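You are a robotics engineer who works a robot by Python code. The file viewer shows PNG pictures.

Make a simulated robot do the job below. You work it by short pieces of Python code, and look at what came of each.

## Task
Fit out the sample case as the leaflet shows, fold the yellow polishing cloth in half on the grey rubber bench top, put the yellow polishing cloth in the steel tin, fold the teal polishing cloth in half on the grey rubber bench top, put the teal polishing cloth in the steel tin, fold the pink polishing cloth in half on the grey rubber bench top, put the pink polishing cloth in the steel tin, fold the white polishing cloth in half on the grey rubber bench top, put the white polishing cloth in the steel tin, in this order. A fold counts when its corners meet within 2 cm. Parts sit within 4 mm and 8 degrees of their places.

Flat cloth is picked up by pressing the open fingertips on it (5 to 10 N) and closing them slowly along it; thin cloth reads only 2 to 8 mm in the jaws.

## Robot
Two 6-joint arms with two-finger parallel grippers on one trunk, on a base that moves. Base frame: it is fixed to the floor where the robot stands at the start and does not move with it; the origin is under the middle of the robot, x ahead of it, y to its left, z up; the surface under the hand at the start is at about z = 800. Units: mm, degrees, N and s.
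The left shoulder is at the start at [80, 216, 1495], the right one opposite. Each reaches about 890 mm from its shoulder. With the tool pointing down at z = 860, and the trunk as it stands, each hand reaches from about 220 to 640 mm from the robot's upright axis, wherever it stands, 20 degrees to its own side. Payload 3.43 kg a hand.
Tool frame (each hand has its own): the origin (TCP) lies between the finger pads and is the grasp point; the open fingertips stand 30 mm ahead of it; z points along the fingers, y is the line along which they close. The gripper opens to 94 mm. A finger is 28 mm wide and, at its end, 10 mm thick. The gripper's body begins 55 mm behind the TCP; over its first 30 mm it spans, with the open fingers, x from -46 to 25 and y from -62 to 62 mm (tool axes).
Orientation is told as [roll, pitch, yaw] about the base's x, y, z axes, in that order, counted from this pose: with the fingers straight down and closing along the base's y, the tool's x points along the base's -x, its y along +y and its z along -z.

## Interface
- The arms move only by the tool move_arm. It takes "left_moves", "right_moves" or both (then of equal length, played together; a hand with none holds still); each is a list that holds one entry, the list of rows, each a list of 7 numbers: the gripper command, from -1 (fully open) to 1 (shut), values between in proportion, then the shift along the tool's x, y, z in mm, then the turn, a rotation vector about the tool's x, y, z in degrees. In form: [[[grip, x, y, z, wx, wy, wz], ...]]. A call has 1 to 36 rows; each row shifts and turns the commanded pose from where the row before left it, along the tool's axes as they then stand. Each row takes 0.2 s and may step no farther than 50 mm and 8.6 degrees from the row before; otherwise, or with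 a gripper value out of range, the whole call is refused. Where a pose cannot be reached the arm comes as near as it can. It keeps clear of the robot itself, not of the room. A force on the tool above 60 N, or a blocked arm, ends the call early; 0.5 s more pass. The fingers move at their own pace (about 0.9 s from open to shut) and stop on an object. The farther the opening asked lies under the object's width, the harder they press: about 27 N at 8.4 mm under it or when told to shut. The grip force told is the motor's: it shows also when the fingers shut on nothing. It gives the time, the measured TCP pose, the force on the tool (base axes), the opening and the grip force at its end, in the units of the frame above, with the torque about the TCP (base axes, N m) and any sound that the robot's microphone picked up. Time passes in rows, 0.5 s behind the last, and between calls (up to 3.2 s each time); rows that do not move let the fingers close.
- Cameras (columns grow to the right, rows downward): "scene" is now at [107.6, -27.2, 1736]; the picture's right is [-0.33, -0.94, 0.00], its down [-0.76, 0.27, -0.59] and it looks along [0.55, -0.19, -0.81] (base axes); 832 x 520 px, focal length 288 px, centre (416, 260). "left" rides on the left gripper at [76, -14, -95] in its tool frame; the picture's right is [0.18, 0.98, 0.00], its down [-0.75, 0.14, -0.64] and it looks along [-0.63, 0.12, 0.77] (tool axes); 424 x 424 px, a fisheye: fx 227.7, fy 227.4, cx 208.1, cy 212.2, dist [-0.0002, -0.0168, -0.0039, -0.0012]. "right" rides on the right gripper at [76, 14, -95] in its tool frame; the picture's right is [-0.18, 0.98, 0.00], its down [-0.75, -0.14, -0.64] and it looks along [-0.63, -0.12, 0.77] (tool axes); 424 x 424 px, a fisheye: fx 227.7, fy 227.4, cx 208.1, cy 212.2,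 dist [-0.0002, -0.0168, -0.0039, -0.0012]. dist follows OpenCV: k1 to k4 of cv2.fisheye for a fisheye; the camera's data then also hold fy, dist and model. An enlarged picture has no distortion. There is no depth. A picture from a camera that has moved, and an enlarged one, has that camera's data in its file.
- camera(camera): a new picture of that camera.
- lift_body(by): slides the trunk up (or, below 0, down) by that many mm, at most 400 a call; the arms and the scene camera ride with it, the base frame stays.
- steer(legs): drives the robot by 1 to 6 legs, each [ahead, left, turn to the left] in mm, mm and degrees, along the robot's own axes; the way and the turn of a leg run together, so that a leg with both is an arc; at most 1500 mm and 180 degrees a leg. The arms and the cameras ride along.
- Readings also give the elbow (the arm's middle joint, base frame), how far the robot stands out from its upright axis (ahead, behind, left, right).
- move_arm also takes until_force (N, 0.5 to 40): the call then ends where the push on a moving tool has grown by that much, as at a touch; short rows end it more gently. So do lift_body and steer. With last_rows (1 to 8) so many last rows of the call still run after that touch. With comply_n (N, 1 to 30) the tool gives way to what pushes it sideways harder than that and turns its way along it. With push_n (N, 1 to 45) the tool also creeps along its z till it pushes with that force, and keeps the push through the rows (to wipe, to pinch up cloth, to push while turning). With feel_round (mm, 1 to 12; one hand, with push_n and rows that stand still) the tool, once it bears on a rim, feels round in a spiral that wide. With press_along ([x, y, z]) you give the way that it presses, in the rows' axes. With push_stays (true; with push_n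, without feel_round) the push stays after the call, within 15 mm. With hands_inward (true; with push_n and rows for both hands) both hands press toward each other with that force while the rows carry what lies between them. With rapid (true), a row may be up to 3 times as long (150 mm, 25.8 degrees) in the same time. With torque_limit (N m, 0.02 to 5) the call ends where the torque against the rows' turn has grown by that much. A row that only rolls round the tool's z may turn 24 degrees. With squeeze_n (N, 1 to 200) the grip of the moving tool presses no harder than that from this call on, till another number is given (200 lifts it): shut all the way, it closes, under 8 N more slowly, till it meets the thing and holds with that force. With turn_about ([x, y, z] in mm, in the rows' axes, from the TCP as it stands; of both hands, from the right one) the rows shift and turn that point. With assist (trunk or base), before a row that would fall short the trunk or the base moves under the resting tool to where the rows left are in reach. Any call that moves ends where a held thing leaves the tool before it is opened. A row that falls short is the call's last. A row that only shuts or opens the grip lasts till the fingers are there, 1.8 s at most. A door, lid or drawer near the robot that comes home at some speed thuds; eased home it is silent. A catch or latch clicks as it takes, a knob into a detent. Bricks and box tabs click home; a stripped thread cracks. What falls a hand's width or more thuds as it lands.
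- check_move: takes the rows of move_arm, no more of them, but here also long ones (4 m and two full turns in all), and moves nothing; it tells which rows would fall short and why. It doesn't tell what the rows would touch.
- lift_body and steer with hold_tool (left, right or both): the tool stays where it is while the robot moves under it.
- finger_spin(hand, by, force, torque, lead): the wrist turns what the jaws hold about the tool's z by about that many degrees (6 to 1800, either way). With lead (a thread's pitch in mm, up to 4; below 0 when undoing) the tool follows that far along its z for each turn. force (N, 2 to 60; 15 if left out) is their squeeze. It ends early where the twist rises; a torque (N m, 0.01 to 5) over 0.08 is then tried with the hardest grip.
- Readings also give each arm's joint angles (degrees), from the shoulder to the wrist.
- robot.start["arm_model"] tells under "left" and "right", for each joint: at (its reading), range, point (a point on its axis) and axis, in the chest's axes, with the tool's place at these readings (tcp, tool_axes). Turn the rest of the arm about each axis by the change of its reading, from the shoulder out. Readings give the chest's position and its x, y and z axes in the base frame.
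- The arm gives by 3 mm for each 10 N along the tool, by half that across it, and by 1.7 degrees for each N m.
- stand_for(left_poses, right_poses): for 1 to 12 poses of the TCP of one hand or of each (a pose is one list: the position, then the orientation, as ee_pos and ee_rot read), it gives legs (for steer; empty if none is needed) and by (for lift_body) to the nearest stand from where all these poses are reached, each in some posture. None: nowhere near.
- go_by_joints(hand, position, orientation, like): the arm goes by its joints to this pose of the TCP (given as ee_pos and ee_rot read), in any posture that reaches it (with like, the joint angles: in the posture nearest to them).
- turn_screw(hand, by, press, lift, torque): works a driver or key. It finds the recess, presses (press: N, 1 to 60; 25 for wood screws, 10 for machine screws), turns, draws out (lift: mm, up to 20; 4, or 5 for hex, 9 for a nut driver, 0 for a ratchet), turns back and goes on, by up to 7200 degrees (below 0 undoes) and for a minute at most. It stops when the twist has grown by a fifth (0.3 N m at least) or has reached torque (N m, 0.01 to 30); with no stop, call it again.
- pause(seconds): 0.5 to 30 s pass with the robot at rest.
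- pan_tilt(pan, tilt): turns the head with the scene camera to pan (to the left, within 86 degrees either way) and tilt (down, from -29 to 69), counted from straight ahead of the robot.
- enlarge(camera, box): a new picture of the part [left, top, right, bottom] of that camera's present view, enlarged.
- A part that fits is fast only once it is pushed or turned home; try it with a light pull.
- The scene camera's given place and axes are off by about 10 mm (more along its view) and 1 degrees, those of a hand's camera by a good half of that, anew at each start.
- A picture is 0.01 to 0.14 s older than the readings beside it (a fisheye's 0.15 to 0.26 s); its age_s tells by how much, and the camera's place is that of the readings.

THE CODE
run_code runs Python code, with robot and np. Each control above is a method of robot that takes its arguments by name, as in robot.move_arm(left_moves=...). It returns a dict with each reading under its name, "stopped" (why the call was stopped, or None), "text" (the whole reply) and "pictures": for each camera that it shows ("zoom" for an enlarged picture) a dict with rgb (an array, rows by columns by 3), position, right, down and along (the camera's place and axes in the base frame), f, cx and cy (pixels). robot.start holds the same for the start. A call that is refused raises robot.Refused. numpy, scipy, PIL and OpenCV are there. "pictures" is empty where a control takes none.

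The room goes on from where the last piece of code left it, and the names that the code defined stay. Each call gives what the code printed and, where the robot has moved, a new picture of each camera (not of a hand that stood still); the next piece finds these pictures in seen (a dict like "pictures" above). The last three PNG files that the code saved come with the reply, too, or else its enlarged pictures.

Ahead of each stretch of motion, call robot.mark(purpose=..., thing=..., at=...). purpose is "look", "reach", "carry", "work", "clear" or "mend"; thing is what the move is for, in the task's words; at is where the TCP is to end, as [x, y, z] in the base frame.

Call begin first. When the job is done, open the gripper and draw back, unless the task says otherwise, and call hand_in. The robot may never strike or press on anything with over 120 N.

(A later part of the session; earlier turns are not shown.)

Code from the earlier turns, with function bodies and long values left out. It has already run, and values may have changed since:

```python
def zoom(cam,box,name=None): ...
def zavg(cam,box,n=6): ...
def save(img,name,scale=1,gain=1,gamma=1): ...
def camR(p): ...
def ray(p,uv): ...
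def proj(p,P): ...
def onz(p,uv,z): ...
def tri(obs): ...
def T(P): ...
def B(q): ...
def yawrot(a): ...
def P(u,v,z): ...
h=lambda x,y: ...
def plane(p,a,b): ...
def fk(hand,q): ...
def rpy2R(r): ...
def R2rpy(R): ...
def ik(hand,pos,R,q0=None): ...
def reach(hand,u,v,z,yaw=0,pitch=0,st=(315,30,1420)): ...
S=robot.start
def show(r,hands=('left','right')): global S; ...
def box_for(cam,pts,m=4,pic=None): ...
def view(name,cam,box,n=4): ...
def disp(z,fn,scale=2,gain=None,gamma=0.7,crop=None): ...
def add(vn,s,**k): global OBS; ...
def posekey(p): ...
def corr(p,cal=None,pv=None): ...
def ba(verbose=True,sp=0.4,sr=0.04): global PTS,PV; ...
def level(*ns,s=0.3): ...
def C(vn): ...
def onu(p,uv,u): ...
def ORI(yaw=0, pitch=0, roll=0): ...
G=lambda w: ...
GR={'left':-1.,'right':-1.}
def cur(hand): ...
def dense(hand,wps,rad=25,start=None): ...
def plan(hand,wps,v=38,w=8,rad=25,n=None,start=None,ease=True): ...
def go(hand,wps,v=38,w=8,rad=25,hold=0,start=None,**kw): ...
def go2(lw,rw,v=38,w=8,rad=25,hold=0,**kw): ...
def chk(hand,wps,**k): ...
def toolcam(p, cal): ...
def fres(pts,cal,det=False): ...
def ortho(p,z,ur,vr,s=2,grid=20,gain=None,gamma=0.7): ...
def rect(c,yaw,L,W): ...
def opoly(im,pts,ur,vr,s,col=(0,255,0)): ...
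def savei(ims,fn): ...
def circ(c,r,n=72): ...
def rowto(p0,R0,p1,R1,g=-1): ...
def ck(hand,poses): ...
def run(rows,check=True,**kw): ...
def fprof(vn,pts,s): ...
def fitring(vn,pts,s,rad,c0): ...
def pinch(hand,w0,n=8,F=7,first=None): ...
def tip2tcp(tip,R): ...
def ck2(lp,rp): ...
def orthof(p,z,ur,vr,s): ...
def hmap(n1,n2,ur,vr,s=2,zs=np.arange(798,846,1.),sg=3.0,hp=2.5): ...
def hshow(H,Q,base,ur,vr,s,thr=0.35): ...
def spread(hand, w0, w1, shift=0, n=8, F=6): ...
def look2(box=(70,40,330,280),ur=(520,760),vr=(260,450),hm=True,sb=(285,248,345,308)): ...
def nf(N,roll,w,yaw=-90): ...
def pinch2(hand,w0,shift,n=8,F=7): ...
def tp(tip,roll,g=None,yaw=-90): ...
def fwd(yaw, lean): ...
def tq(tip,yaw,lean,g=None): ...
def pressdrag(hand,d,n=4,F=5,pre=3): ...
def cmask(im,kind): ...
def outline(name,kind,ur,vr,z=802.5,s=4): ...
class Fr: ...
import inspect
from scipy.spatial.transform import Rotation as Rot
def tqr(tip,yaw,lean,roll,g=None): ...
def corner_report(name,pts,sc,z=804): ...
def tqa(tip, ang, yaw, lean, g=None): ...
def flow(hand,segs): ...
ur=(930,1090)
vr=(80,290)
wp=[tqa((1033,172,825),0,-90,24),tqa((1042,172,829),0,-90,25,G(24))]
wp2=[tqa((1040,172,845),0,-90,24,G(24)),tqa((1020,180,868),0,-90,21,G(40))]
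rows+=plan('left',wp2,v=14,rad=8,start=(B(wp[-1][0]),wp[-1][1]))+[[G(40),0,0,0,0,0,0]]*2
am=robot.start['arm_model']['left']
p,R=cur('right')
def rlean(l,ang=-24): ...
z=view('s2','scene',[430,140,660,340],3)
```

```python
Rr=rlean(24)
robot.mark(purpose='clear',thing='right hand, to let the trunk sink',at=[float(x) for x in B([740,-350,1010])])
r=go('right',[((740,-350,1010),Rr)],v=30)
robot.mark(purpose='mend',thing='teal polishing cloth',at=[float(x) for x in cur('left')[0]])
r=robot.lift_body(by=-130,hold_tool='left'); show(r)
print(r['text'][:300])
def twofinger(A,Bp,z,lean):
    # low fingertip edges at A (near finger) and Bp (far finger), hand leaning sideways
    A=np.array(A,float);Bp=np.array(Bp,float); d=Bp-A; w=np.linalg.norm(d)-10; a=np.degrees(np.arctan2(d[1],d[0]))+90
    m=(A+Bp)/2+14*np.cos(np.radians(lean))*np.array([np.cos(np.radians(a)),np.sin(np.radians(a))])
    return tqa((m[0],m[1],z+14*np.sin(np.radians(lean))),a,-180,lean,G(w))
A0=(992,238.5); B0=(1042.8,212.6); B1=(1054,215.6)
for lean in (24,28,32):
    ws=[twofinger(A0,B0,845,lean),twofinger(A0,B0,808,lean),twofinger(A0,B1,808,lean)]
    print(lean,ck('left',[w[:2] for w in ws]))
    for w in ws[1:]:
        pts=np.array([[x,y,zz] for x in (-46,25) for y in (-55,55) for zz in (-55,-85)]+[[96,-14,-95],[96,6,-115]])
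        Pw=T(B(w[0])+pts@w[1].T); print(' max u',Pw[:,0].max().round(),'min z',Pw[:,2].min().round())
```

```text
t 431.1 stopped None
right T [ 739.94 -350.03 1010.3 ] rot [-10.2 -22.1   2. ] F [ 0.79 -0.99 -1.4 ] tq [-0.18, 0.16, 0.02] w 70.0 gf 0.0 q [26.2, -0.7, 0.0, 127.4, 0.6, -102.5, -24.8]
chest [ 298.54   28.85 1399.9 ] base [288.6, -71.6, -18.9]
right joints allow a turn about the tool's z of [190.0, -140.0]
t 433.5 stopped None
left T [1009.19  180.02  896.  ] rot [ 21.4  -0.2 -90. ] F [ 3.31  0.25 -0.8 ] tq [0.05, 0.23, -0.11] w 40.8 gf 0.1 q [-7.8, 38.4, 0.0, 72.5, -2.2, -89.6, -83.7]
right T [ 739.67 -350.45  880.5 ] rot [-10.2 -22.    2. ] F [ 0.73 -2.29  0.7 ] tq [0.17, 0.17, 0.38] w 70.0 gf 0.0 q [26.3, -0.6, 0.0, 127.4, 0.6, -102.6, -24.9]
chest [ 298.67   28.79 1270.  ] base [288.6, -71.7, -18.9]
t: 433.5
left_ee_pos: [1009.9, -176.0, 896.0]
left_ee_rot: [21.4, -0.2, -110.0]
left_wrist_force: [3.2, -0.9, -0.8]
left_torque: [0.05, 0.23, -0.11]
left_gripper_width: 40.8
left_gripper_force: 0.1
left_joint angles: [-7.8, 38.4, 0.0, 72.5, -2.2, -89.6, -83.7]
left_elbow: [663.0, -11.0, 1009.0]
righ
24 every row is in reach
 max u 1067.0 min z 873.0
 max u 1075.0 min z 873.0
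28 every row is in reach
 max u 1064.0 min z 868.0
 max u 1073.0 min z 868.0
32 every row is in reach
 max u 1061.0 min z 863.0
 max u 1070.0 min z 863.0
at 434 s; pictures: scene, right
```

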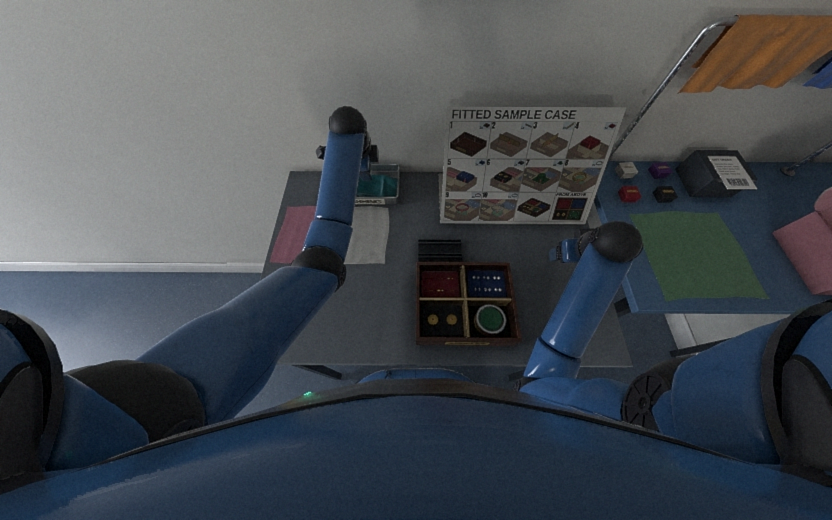

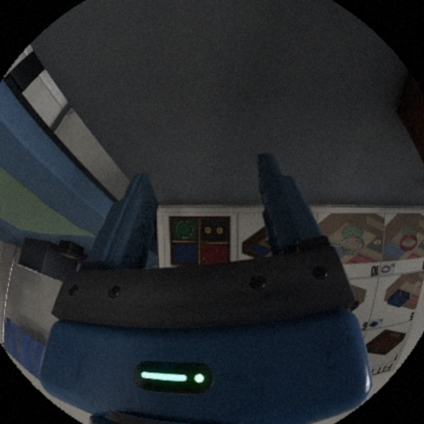

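```python
LN=31
wp=[twofinger(A0,B0,848,LN),twofinger(A0,B0,833,LN)]
robot.mark(purpose='mend',thing='teal polishing cloth',at=[float(x) for x in B(wp[-1][0])])
r=go('left',wp,v=20,rad=8)
z=view('te','left',[80,40,320,260],6)
disp(z,'d.png',scale=2.4,gamma=0.9)
z=view('s1','scene',[325,155,410,212],6); disp(z,'e.png',scale=1.5,gamma=0.9)
ur=(940,1080); vr=(160,300)
H,Q=hmap('td','te',ur,vr,s=2)
savei([hshow(H,Q,ortho(C('td'),818,ur,vr,2),ur,vr,2),ortho(C('td'),818,ur,vr,3.5),ortho(C('te'),818,ur,vr,3.5)],'o.png')
```

```text
t 435.6 stopped None
left T [1015.46  221.57  865.6 ] rot [  -0.4   31.2 -117.2] F [-0.42  0.27 -1.9 ] tq [-0.12, -0.2, -0.01] w 46.8 gf 0.1 q [-12.5, 45.9, 0.0, 50.1, -30.0, -87.4, -106.6]
chest [ 298.57   28.75 1270.2 ] base [288.6, -71.7, -18.9]
left joints allow a turn about the tool's z of [60.0, -270.0]
at 436 s; pictures: scene, left, d.png, e.png, o.png
```

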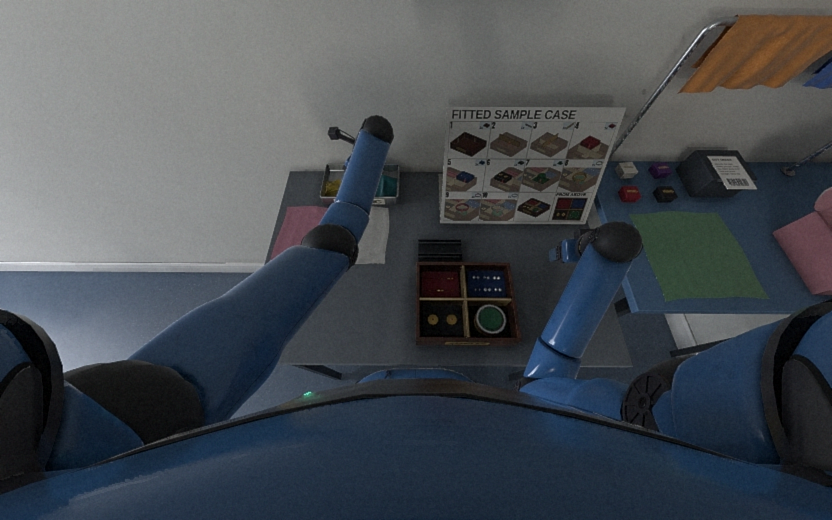

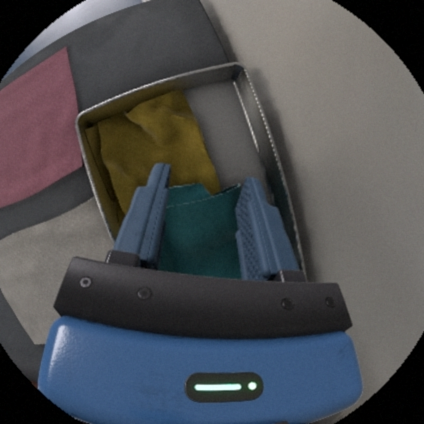

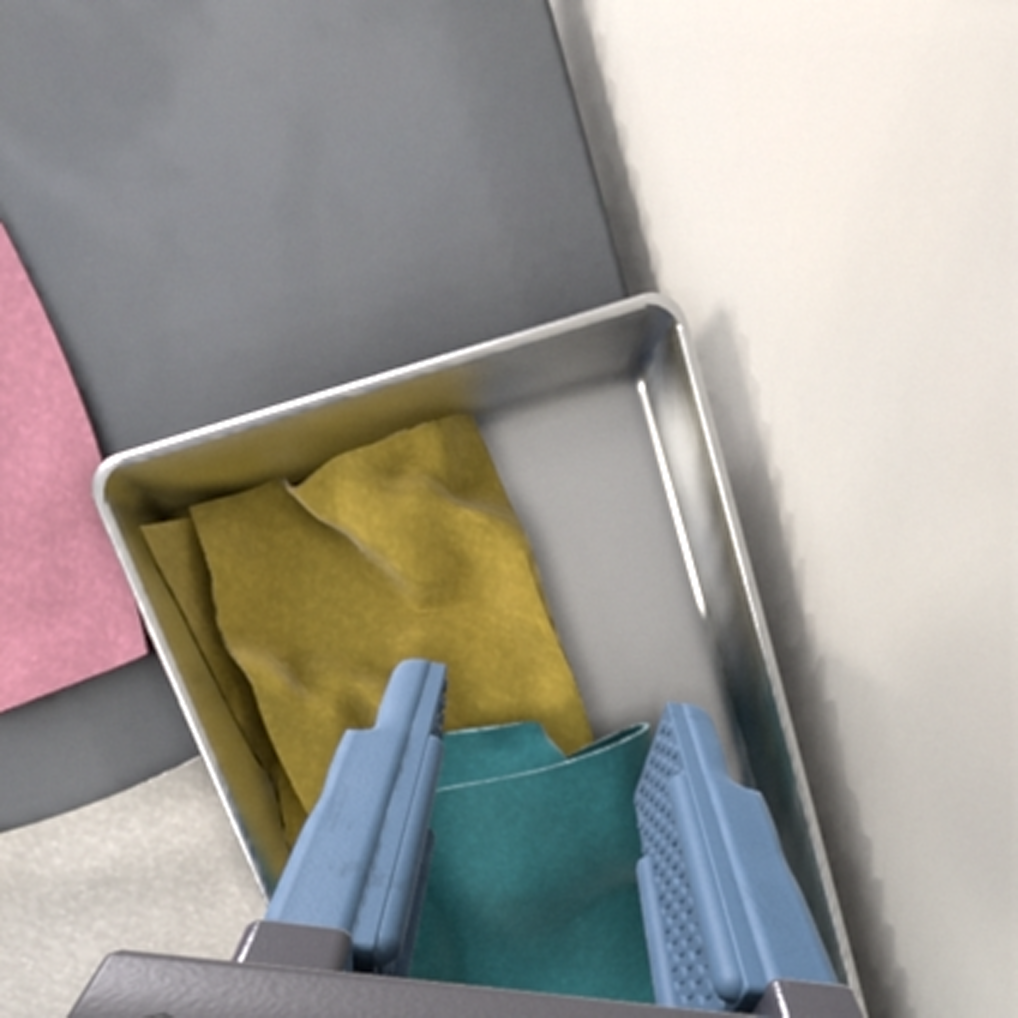

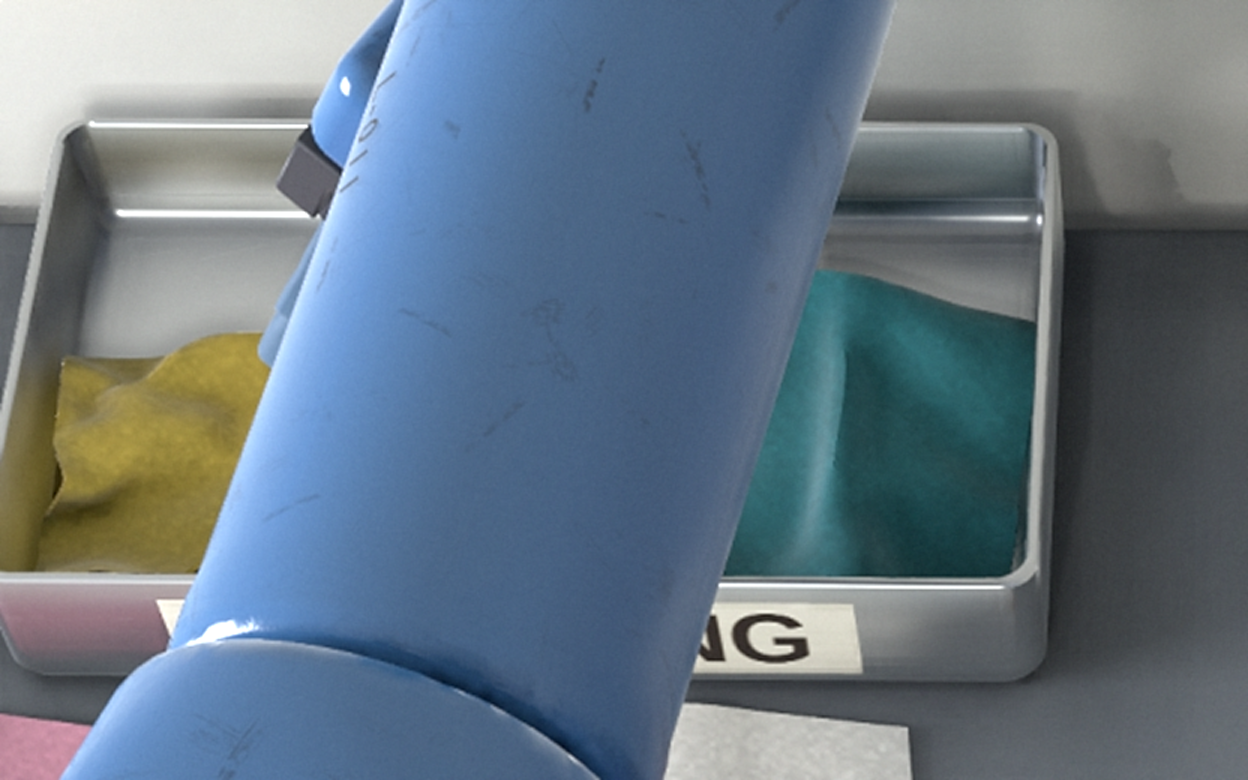

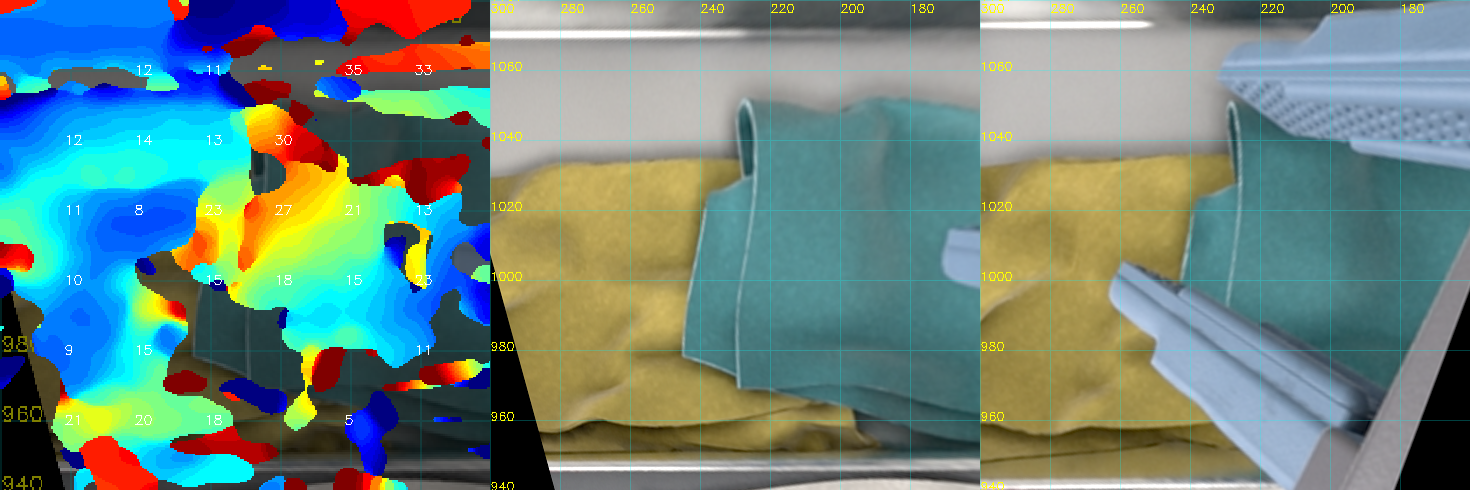

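```python
r=go('left',[twofinger(A0,B0,812,LN)],v=9)
p,R=cur('left'); dn=R.T@np.array([0,0,-1.])
w0=twofinger(A0,B0,812,LN); w1=twofinger(A0,B1,812,LN)
mv=plan('left',[w1],v=50,rad=0,n=3,start=(B(w0[0]),w0[1]),ease=False)
print(np.round(mv,2))
rows=[[w0[2],0,0,0,0,0,0]]*6+mv+[[w1[2],0,0,0,0,0,0]]*3
r=run({'left':rows},push_n=8,press_along=[float(x) for x in dn])
z=view('te','left',[100,80,300,260],6)
disp(z,'d.png',scale=2.4,gamma=0.9)
savei([ortho(C('td'),818,ur,vr,3.5),ortho(C('te'),812,ur,vr,3.5)],'o.png')
```

```text
t 436.6 stopped None
left T [1016.19  222.48  844.6 ] rot [  -0.1   30.7 -117. ] F [ 0.09  0.35 -1.5 ] tq [-0.01, -0.11, 0.23] w 46.8 gf 0.1 q [-12.2, 46.2, 0.0, 46.0, -29.7, -83.9, -104.8]
chest [ 298.7    28.69 1270.2 ] base [288.6, -71.7, -18.9]
left joints allow a turn about the tool's z of [60.0, -270.0]
[[-0.06  1.12  1.57  0.67  1.16  0.   -1.93]
 [-0.13  1.06  1.62  0.64  1.16 -0.   -1.93]
 [-0.19  1.01  1.67  0.6   1.16  0.   -1.93]]
t 439.3 stopped None
left T [1021.71  223.1   841.2 ] rot [   0.2   31.2 -110. ] F [-0.55 -0.84  8.3 ] tq [0.26, -0.1, -0.01] w 55.9 gf 0.0 q [-12.4, 52.8, 0.0, 32.1, -31.1, -81.0, -94.9]
chest [ 296.72   28.29 1270.3 ] base [288.6, -71.7, -18.9]
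left_mean force [-1.16, -0.76, 7.49]
right_mean force [0.54, -1.36, -0.87]
left joints allow a turn about the tool's z of [70.0, -260.0]
at 439 s; pictures: scene, left, d.png, o.png
```

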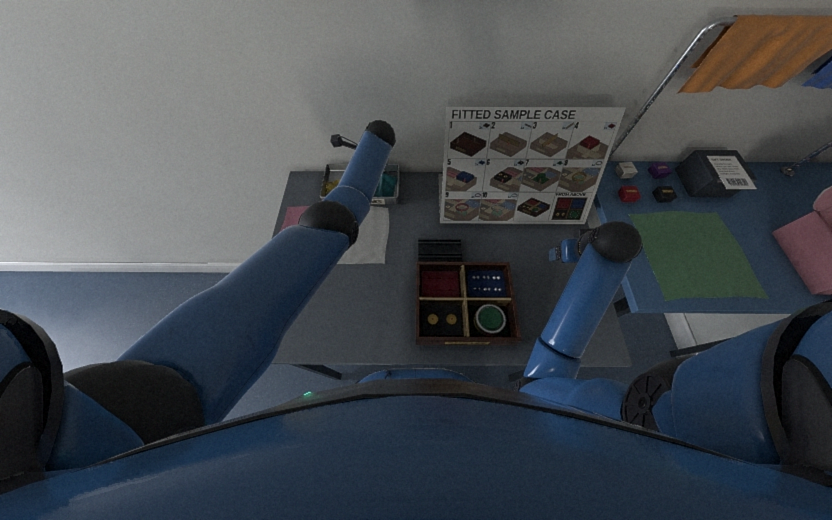

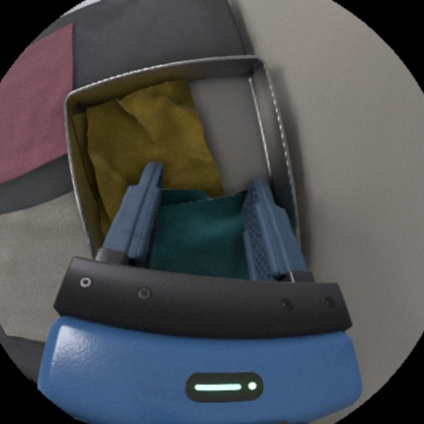

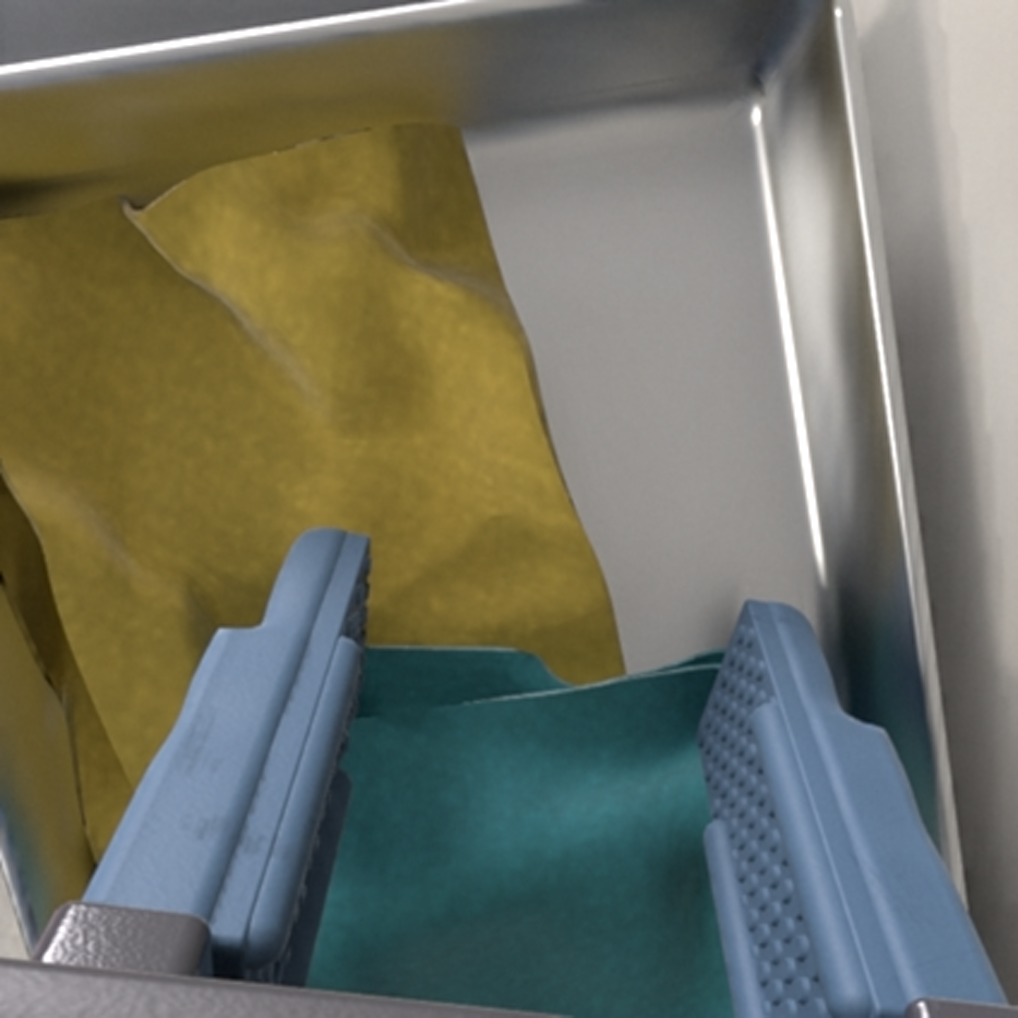

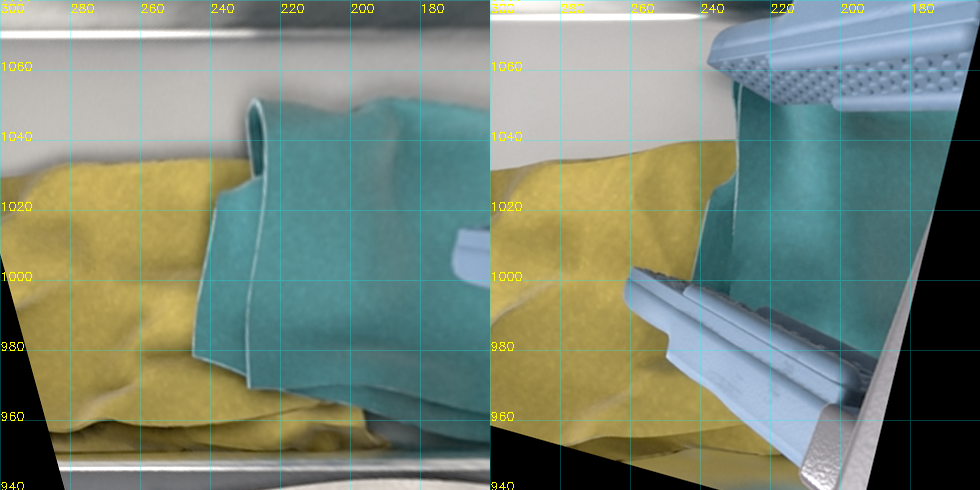

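```python
wp=[twofinger(A0,B1,835,LN),tqa((1015,195,866),0,-90,18,G(36))]
robot.mark(purpose='clear',thing='teal polishing cloth',at=[float(x) for x in B(wp[-1][0])])
r=go('left',wp,v=16,rad=10,hold=1)
z=view('tf','left',[60,40,320,270],6)
disp(z,'d.png',scale=2.4,gamma=0.9)
z=view('s1','scene',[325,155,410,212],6); disp(z,'e.png',scale=1.5,gamma=0.9)
ur=(930,1090); vr=(80,290)
savei([ortho(C('tf'),820,ur,vr,4),ortho(C('tf'),809,ur,vr,4)],'o.png')
```

```text
t 441.6 stopped None
left T [1005.62  195.96  889.1 ] rot [ 17.8  -0.4 -89.9] F [-0.63 -1.19 -0.1 ] tq [0.02, -0.13, 0.09] w 35.0 gf 0.0 q [-6.0, 39.5, 0.0, 69.9, -1.2, -91.6, -85.2]
chest [ 298.57   28.75 1270.2 ] base [288.6, -71.7, -18.9]
left joints allow a turn about the tool's z of [80.0, -250.0]
at 442 s; pictures: scene, left, d.png, e.png, o.png
```

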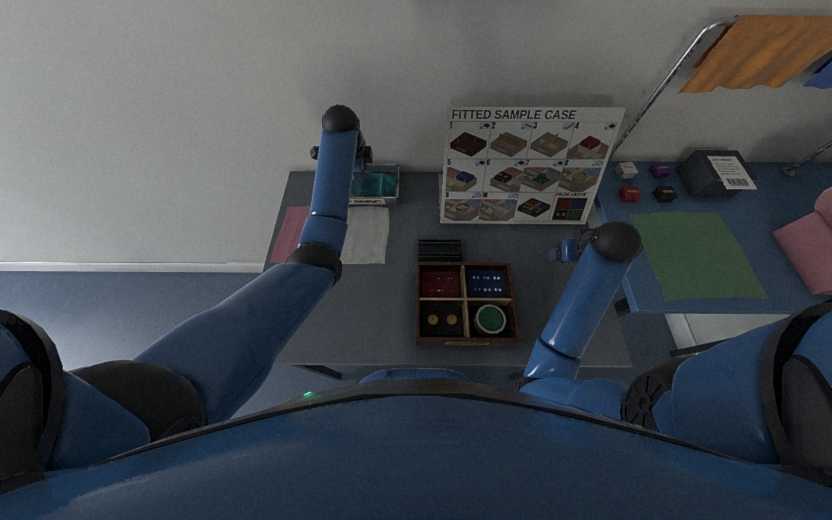

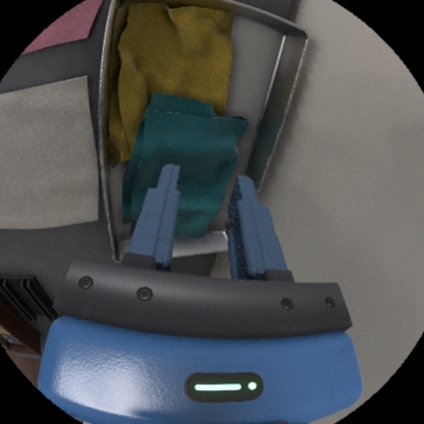

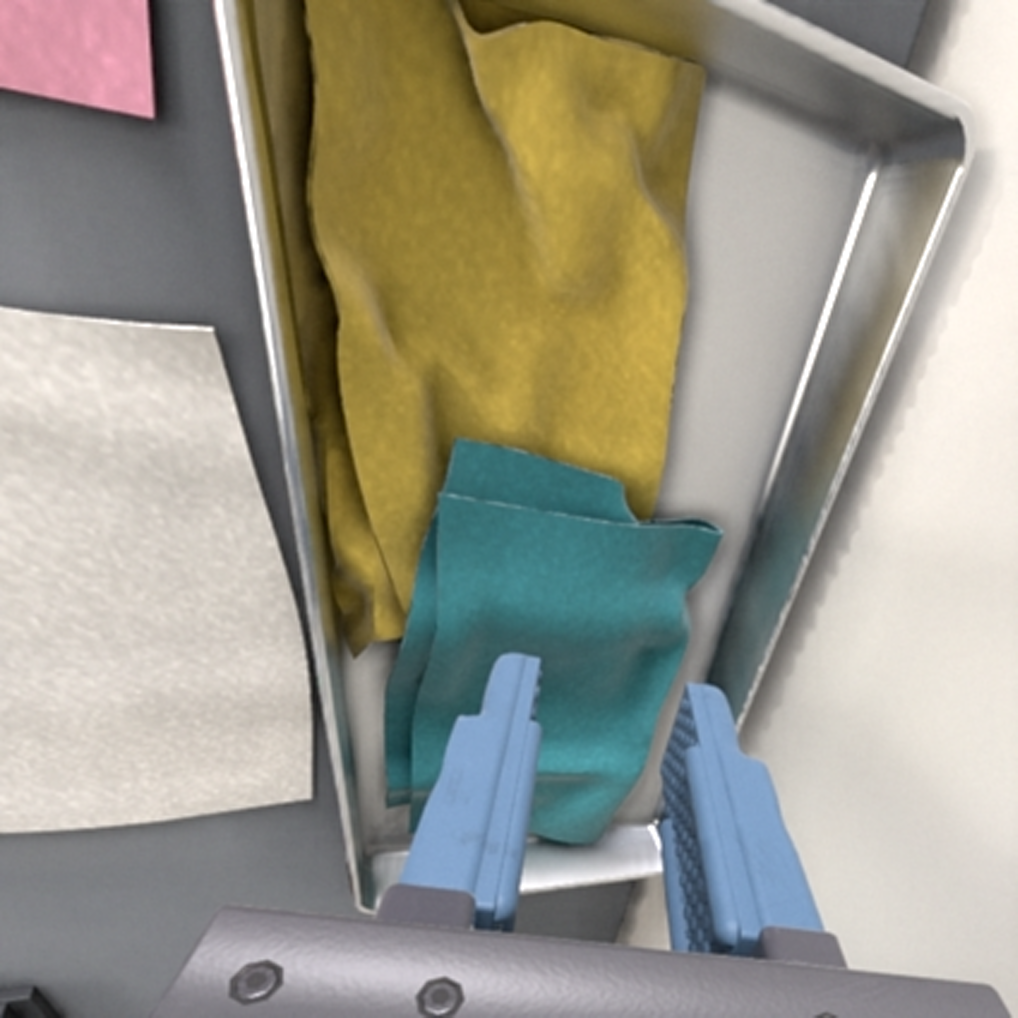

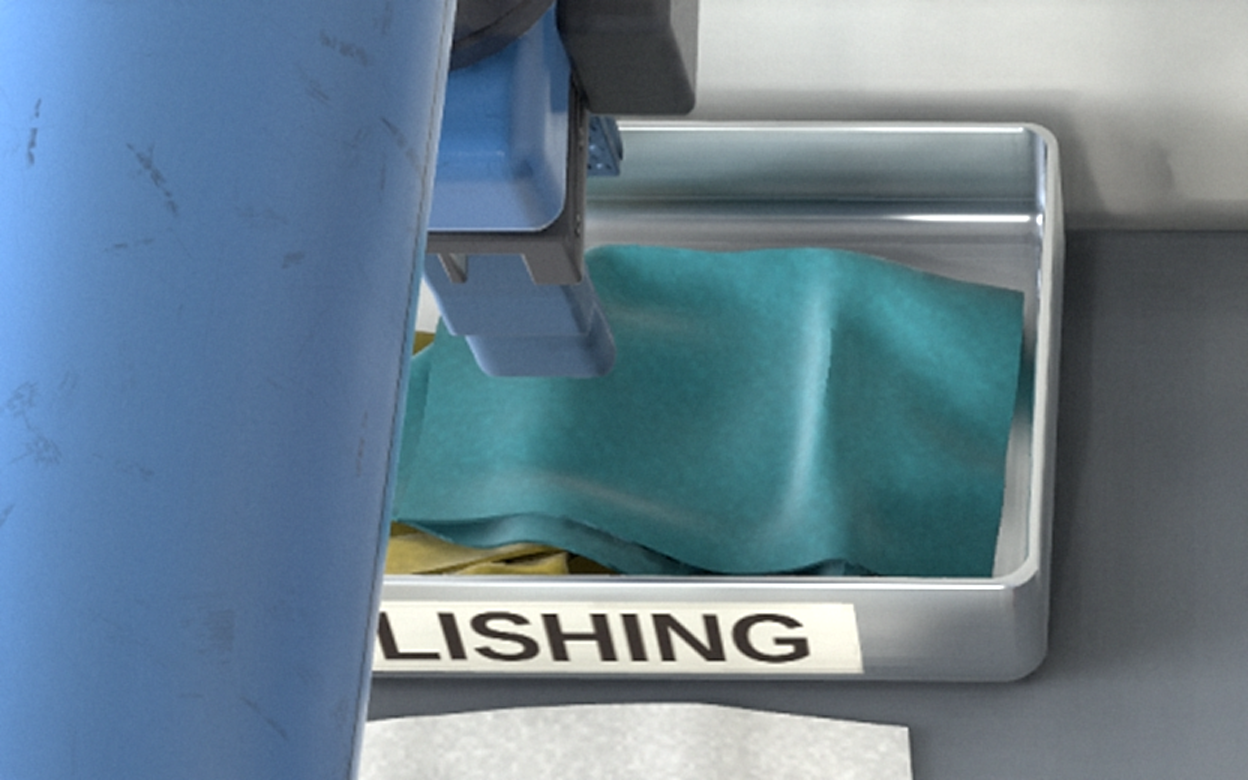

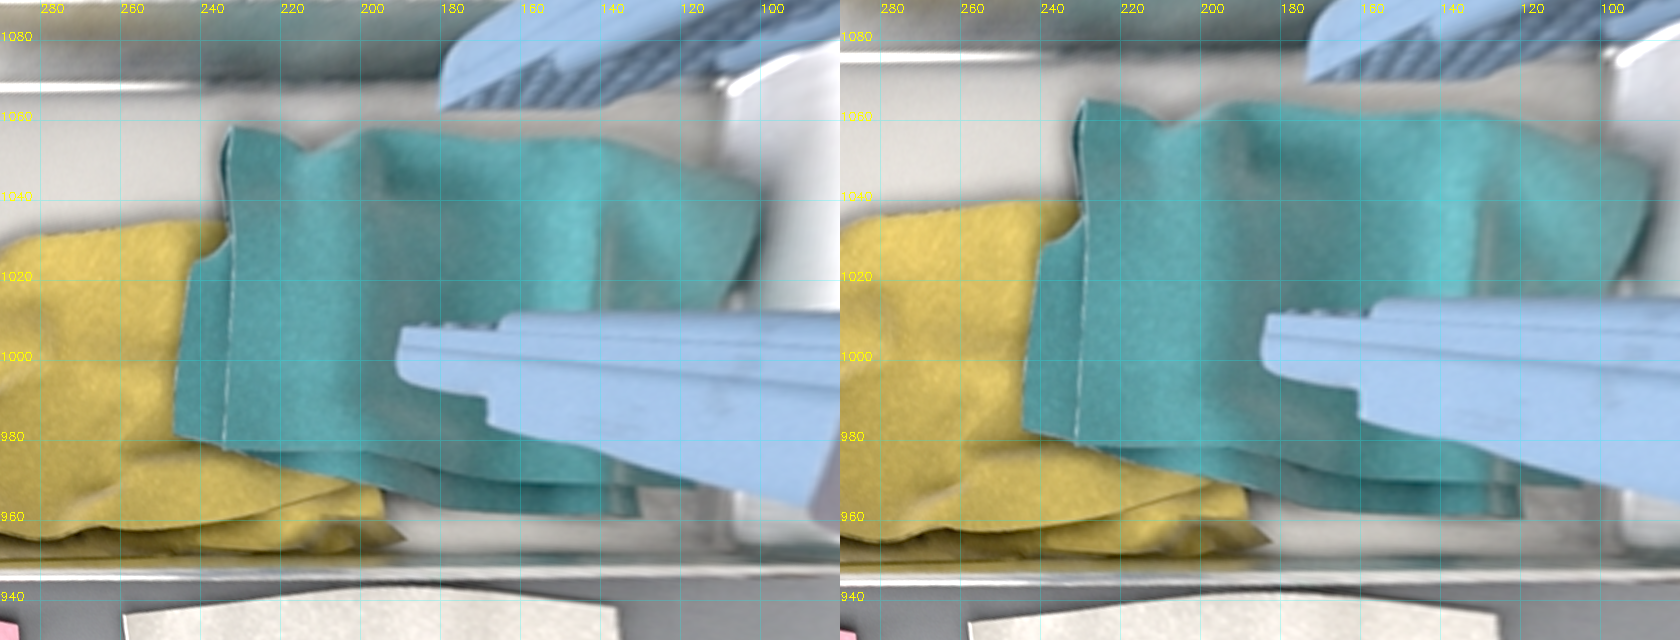

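```python
z=view('tg','left',[125,185,215,260],8); disp(z,'d.png',scale=2.2,gamma=0.8)
savei([ortho(C('s1'),808,(940,1080),(80,200),5),ortho(C('tg'),808,(940,1080),(80,200),5)],'o.png')
```

```text
at 442 s; pictures: d.png, o.png
```

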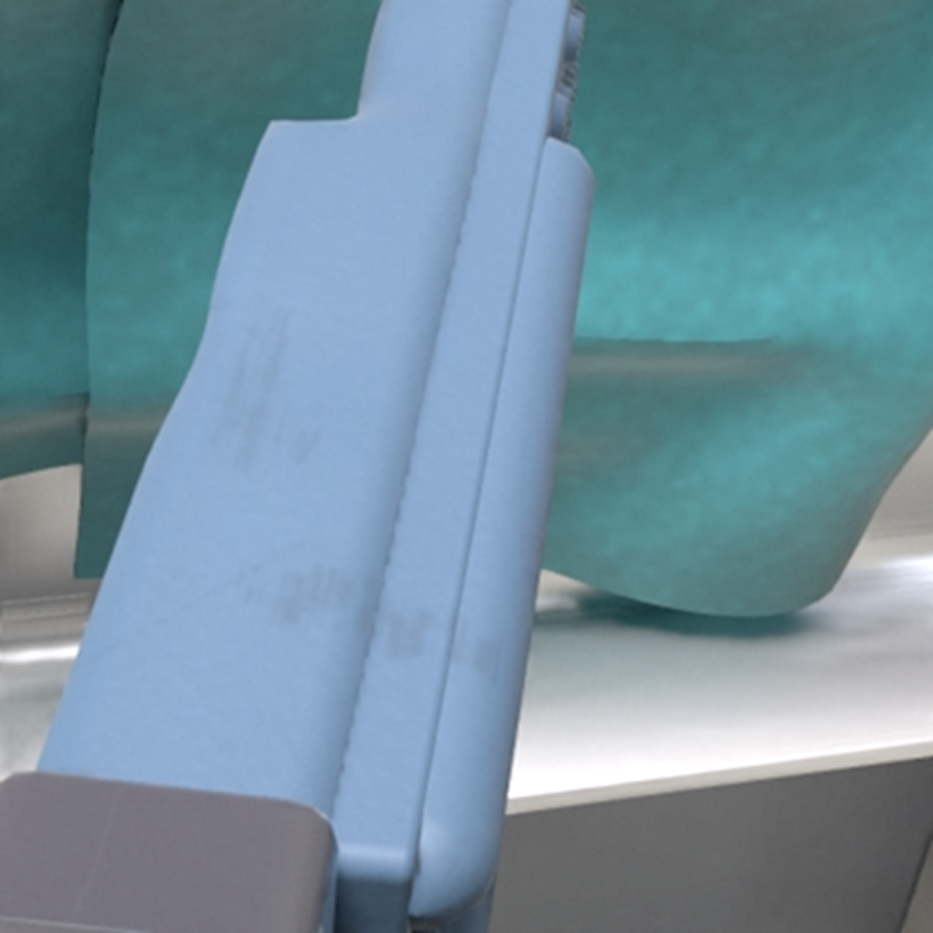

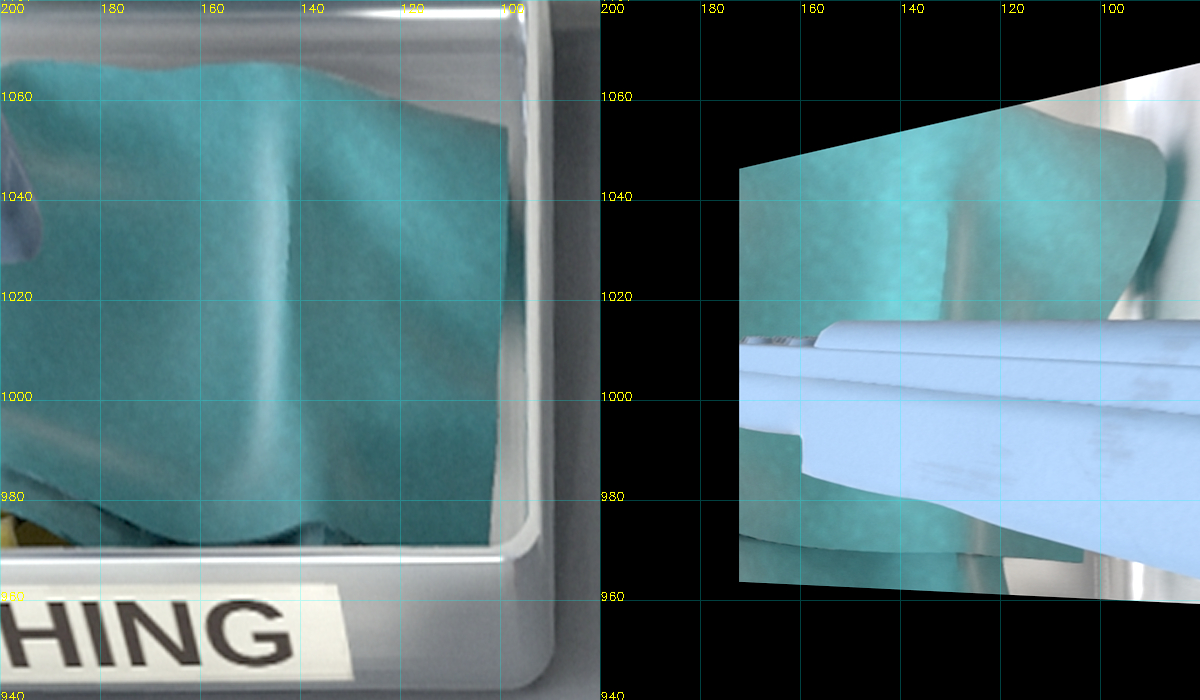

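```python
from scipy.optimize import least_squares
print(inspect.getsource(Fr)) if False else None
AM=robot.start['arm_model']['left']
def fk(q,chz):
    Rm=np.eye(3); t=np.zeros(3)
    for j in range(7):
        if j==2: continue
        Rj=Rot.from_rotvec(np.radians(q[j]-AM['at'][j])*np.array(AM['axis'][j])).as_matrix(); pj=np.array(AM['point'][j])
        t=t+Rm@(pj-Rj@pj); Rm=Rm@Rj
    Ca=np.array(S['chest axes']).T; c0=np.array(S['chest position'],float); c0[2]=chz
    return c0+Ca@(Rm@np.array(AM['tcp'])+t), Ca@Rm@np.array(AM['tool_axes']).T
print(fk(S['left_joint angles'],1270.2)[0],cur('left')[0])
def ik(w,chz,q0):
    pt=B(w[0])
    def f(x):
        p_,R_=fk(np.insert(x,2,0),chz); return np.r_[p_-pt,200*Rot.from_matrix(R_.T@w[1]).as_rotvec()]
    s=least_squares(f,np.delete(q0,2)); return np.insert(s.x,2,0),np.linalg.norm(s.fun)
def margins(ws,chz):
    q=np.array([0,30,0,70,0,-90,-90.]); out=[]
    for w in ws:
        q2,e=ik(w,chz,q); out.append((q2[3],q2[5],e))
        if e<1 and q2[3]>20: q=q2
    out=np.array(out); return 'q4min %.0f q5min %.0f err %.0f'%(out[:,0].min(),out[:,1].min(),out[:,2].max())
def foldpath(O,ang,sg=1,ex=0):
    # O: middle of the edge that is picked up; sg=+1 folds away from the robot, -1 toward it
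    d=sg*np.array([np.cos(np.radians(ang)),np.sin(np.radians(ang))])
    def w(s,z,roll=0,g=None):
        R_=Rot.from_euler('z',ang,degrees=True).as_matrix()@fwd(-90,sg*roll); p_=np.array(O)+s*d
        return (np.array([p_[0],p_[1],z]),R_,g)
    return dict(app=[w(24,870,0,G(36)),w(24,837,0,G(36))],arc=[w(29,860),w(53,886,-3),w(92,896,-6),w(131+ex*.6,879,-11),w(152+ex,850,-18)],rel=[w(153+ex,851,-13,G(42))],up=[w(168+ex,882,-7),w(140+ex,902,-2),w(100,892,3,G(32))],w=w)
F0=Fr((745,360),0); a=F0.w(152,850,-18); b=foldpath((745,360),0)['arc'][-1]; print(a[0],b[0],np.abs(a[1]-b[1]).max())
for name,fp in (('pink far->near',foldpath((940,354),-3,-1,5)),('pink near->far',foldpath((745,363),-3,1)),('white near->far',foldpath((746,187),0,1))):
    for chz in (1400,1370,1350,1330):
        print(name,chz,margins(fp['app']+fp['arc']+fp['rel']+fp['up'],chz))
wip=[tqa((830,300,912),0,-90,8),tqa((880,240,912),0,-90,6),tqa((948,240,896),0,-90,9),tqa((1013,240,850),0,-90,20),tqa((1036,240,830),0,-90,23)]
for chz in (1400,1370,1350,1330): print('wiper',chz,margins(wip,chz))
```

```text
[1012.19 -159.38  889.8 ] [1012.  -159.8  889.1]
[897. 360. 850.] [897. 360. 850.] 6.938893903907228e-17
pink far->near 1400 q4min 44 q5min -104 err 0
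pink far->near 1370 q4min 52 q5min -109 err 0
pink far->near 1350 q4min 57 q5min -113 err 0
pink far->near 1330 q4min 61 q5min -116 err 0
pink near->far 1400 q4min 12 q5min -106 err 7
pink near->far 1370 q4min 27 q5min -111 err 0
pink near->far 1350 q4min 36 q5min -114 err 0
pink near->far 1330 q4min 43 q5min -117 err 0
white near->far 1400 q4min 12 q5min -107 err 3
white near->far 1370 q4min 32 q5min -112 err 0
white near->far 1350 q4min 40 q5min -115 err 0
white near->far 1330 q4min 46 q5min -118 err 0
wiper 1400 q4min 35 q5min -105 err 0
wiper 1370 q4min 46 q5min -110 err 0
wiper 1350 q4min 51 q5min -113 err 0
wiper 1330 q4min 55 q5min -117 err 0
at 442 s; pictures: none, as the robot has not moved
```

```python
savei([ortho(C('s0'),803,(730,960),(100,450),4)],'o.png')
```

```text
at 442 s; pictures: o.png
```

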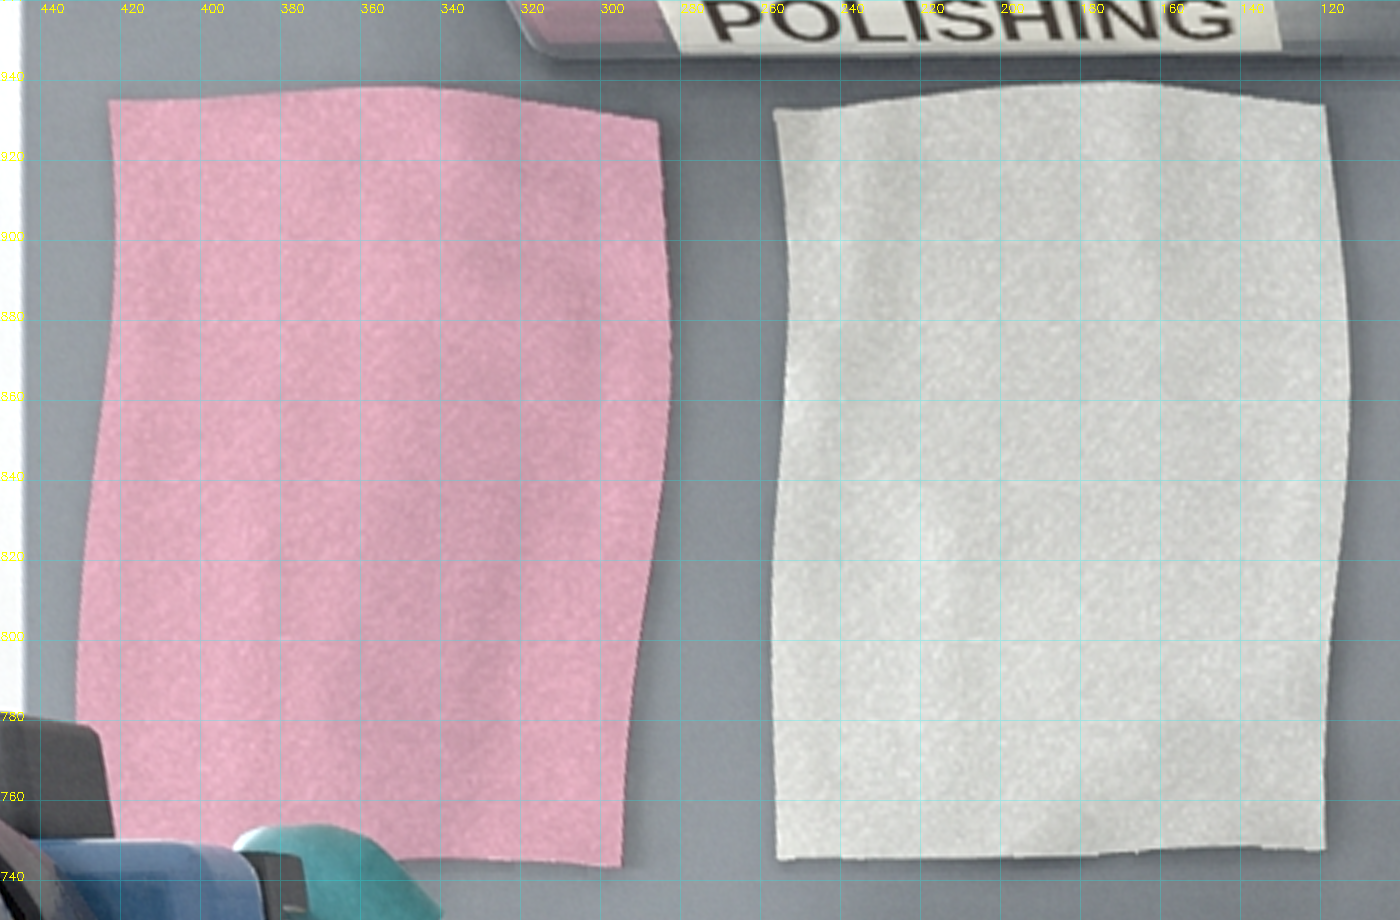

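```python
fp=foldpath((938.3,353.7),-2.85,-1,10); w=fp['w']
fp['arc']=[w(29,860),w(53,887,-3),w(95,898,-6),w(137,881,-11),w(162,850,-18)]
robot.mark(purpose='reach',thing='pink polishing cloth',at=[float(x) for x in B(fp['app'][1][0])])
r=robot.lift_body(by=98,hold_tool='left'); show(r,('left',))
wp=[tq((965,275,868),-90,10,G(36)),w(24,878,0,G(36)),w(24,852,0,G(36))]
print(ck('left',[x[:2] for x in wp+fp['app'][1:]+fp['arc']+fp['rel']+fp['up']]))
r=go('left',wp,v=32,rad=18)
z=view('p1','left',[20,20,320,280],4)
disp(z,'d.png',scale=2.2,gamma=0.9)
savei([ortho(C('p1'),803,(730,960),(270,450),4)],'o.png')
```

```text
t 443.5 stopped None
left T [1006.2   195.85  888.  ] rot [ 17.8  -0.3 -89.9] F [ 1.37 -1.42 -2.6 ] tq [0.26, -0.16, 0.09] w 35.0 gf 0.0 q [-6.1, 38.1, 0.0, 54.6, -1.3, -74.9, -84.8]
chest [ 298.57   28.75 1368.2 ] base [288.6, -71.7, -18.9]
every row is in reach
t 445.5 stopped None
left T [914.84 355.32 852.4 ] rot [ -0.1   0.  -92.8] F [2.9  0.52 0.2 ] tq [-0.1, 0.38, -0.01] w 35.0 gf 0.0 q [10.3, 34.0, 0.0, 57.1, 0.0, -91.2, -104.3]
chest [ 298.73   28.6  1367.9 ] base [288.6, -71.7, -18.9]
left joints allow a turn about the tool's z of [60.0, -270.0]
at 446 s; pictures: scene, right, left, d.png, o.png
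```

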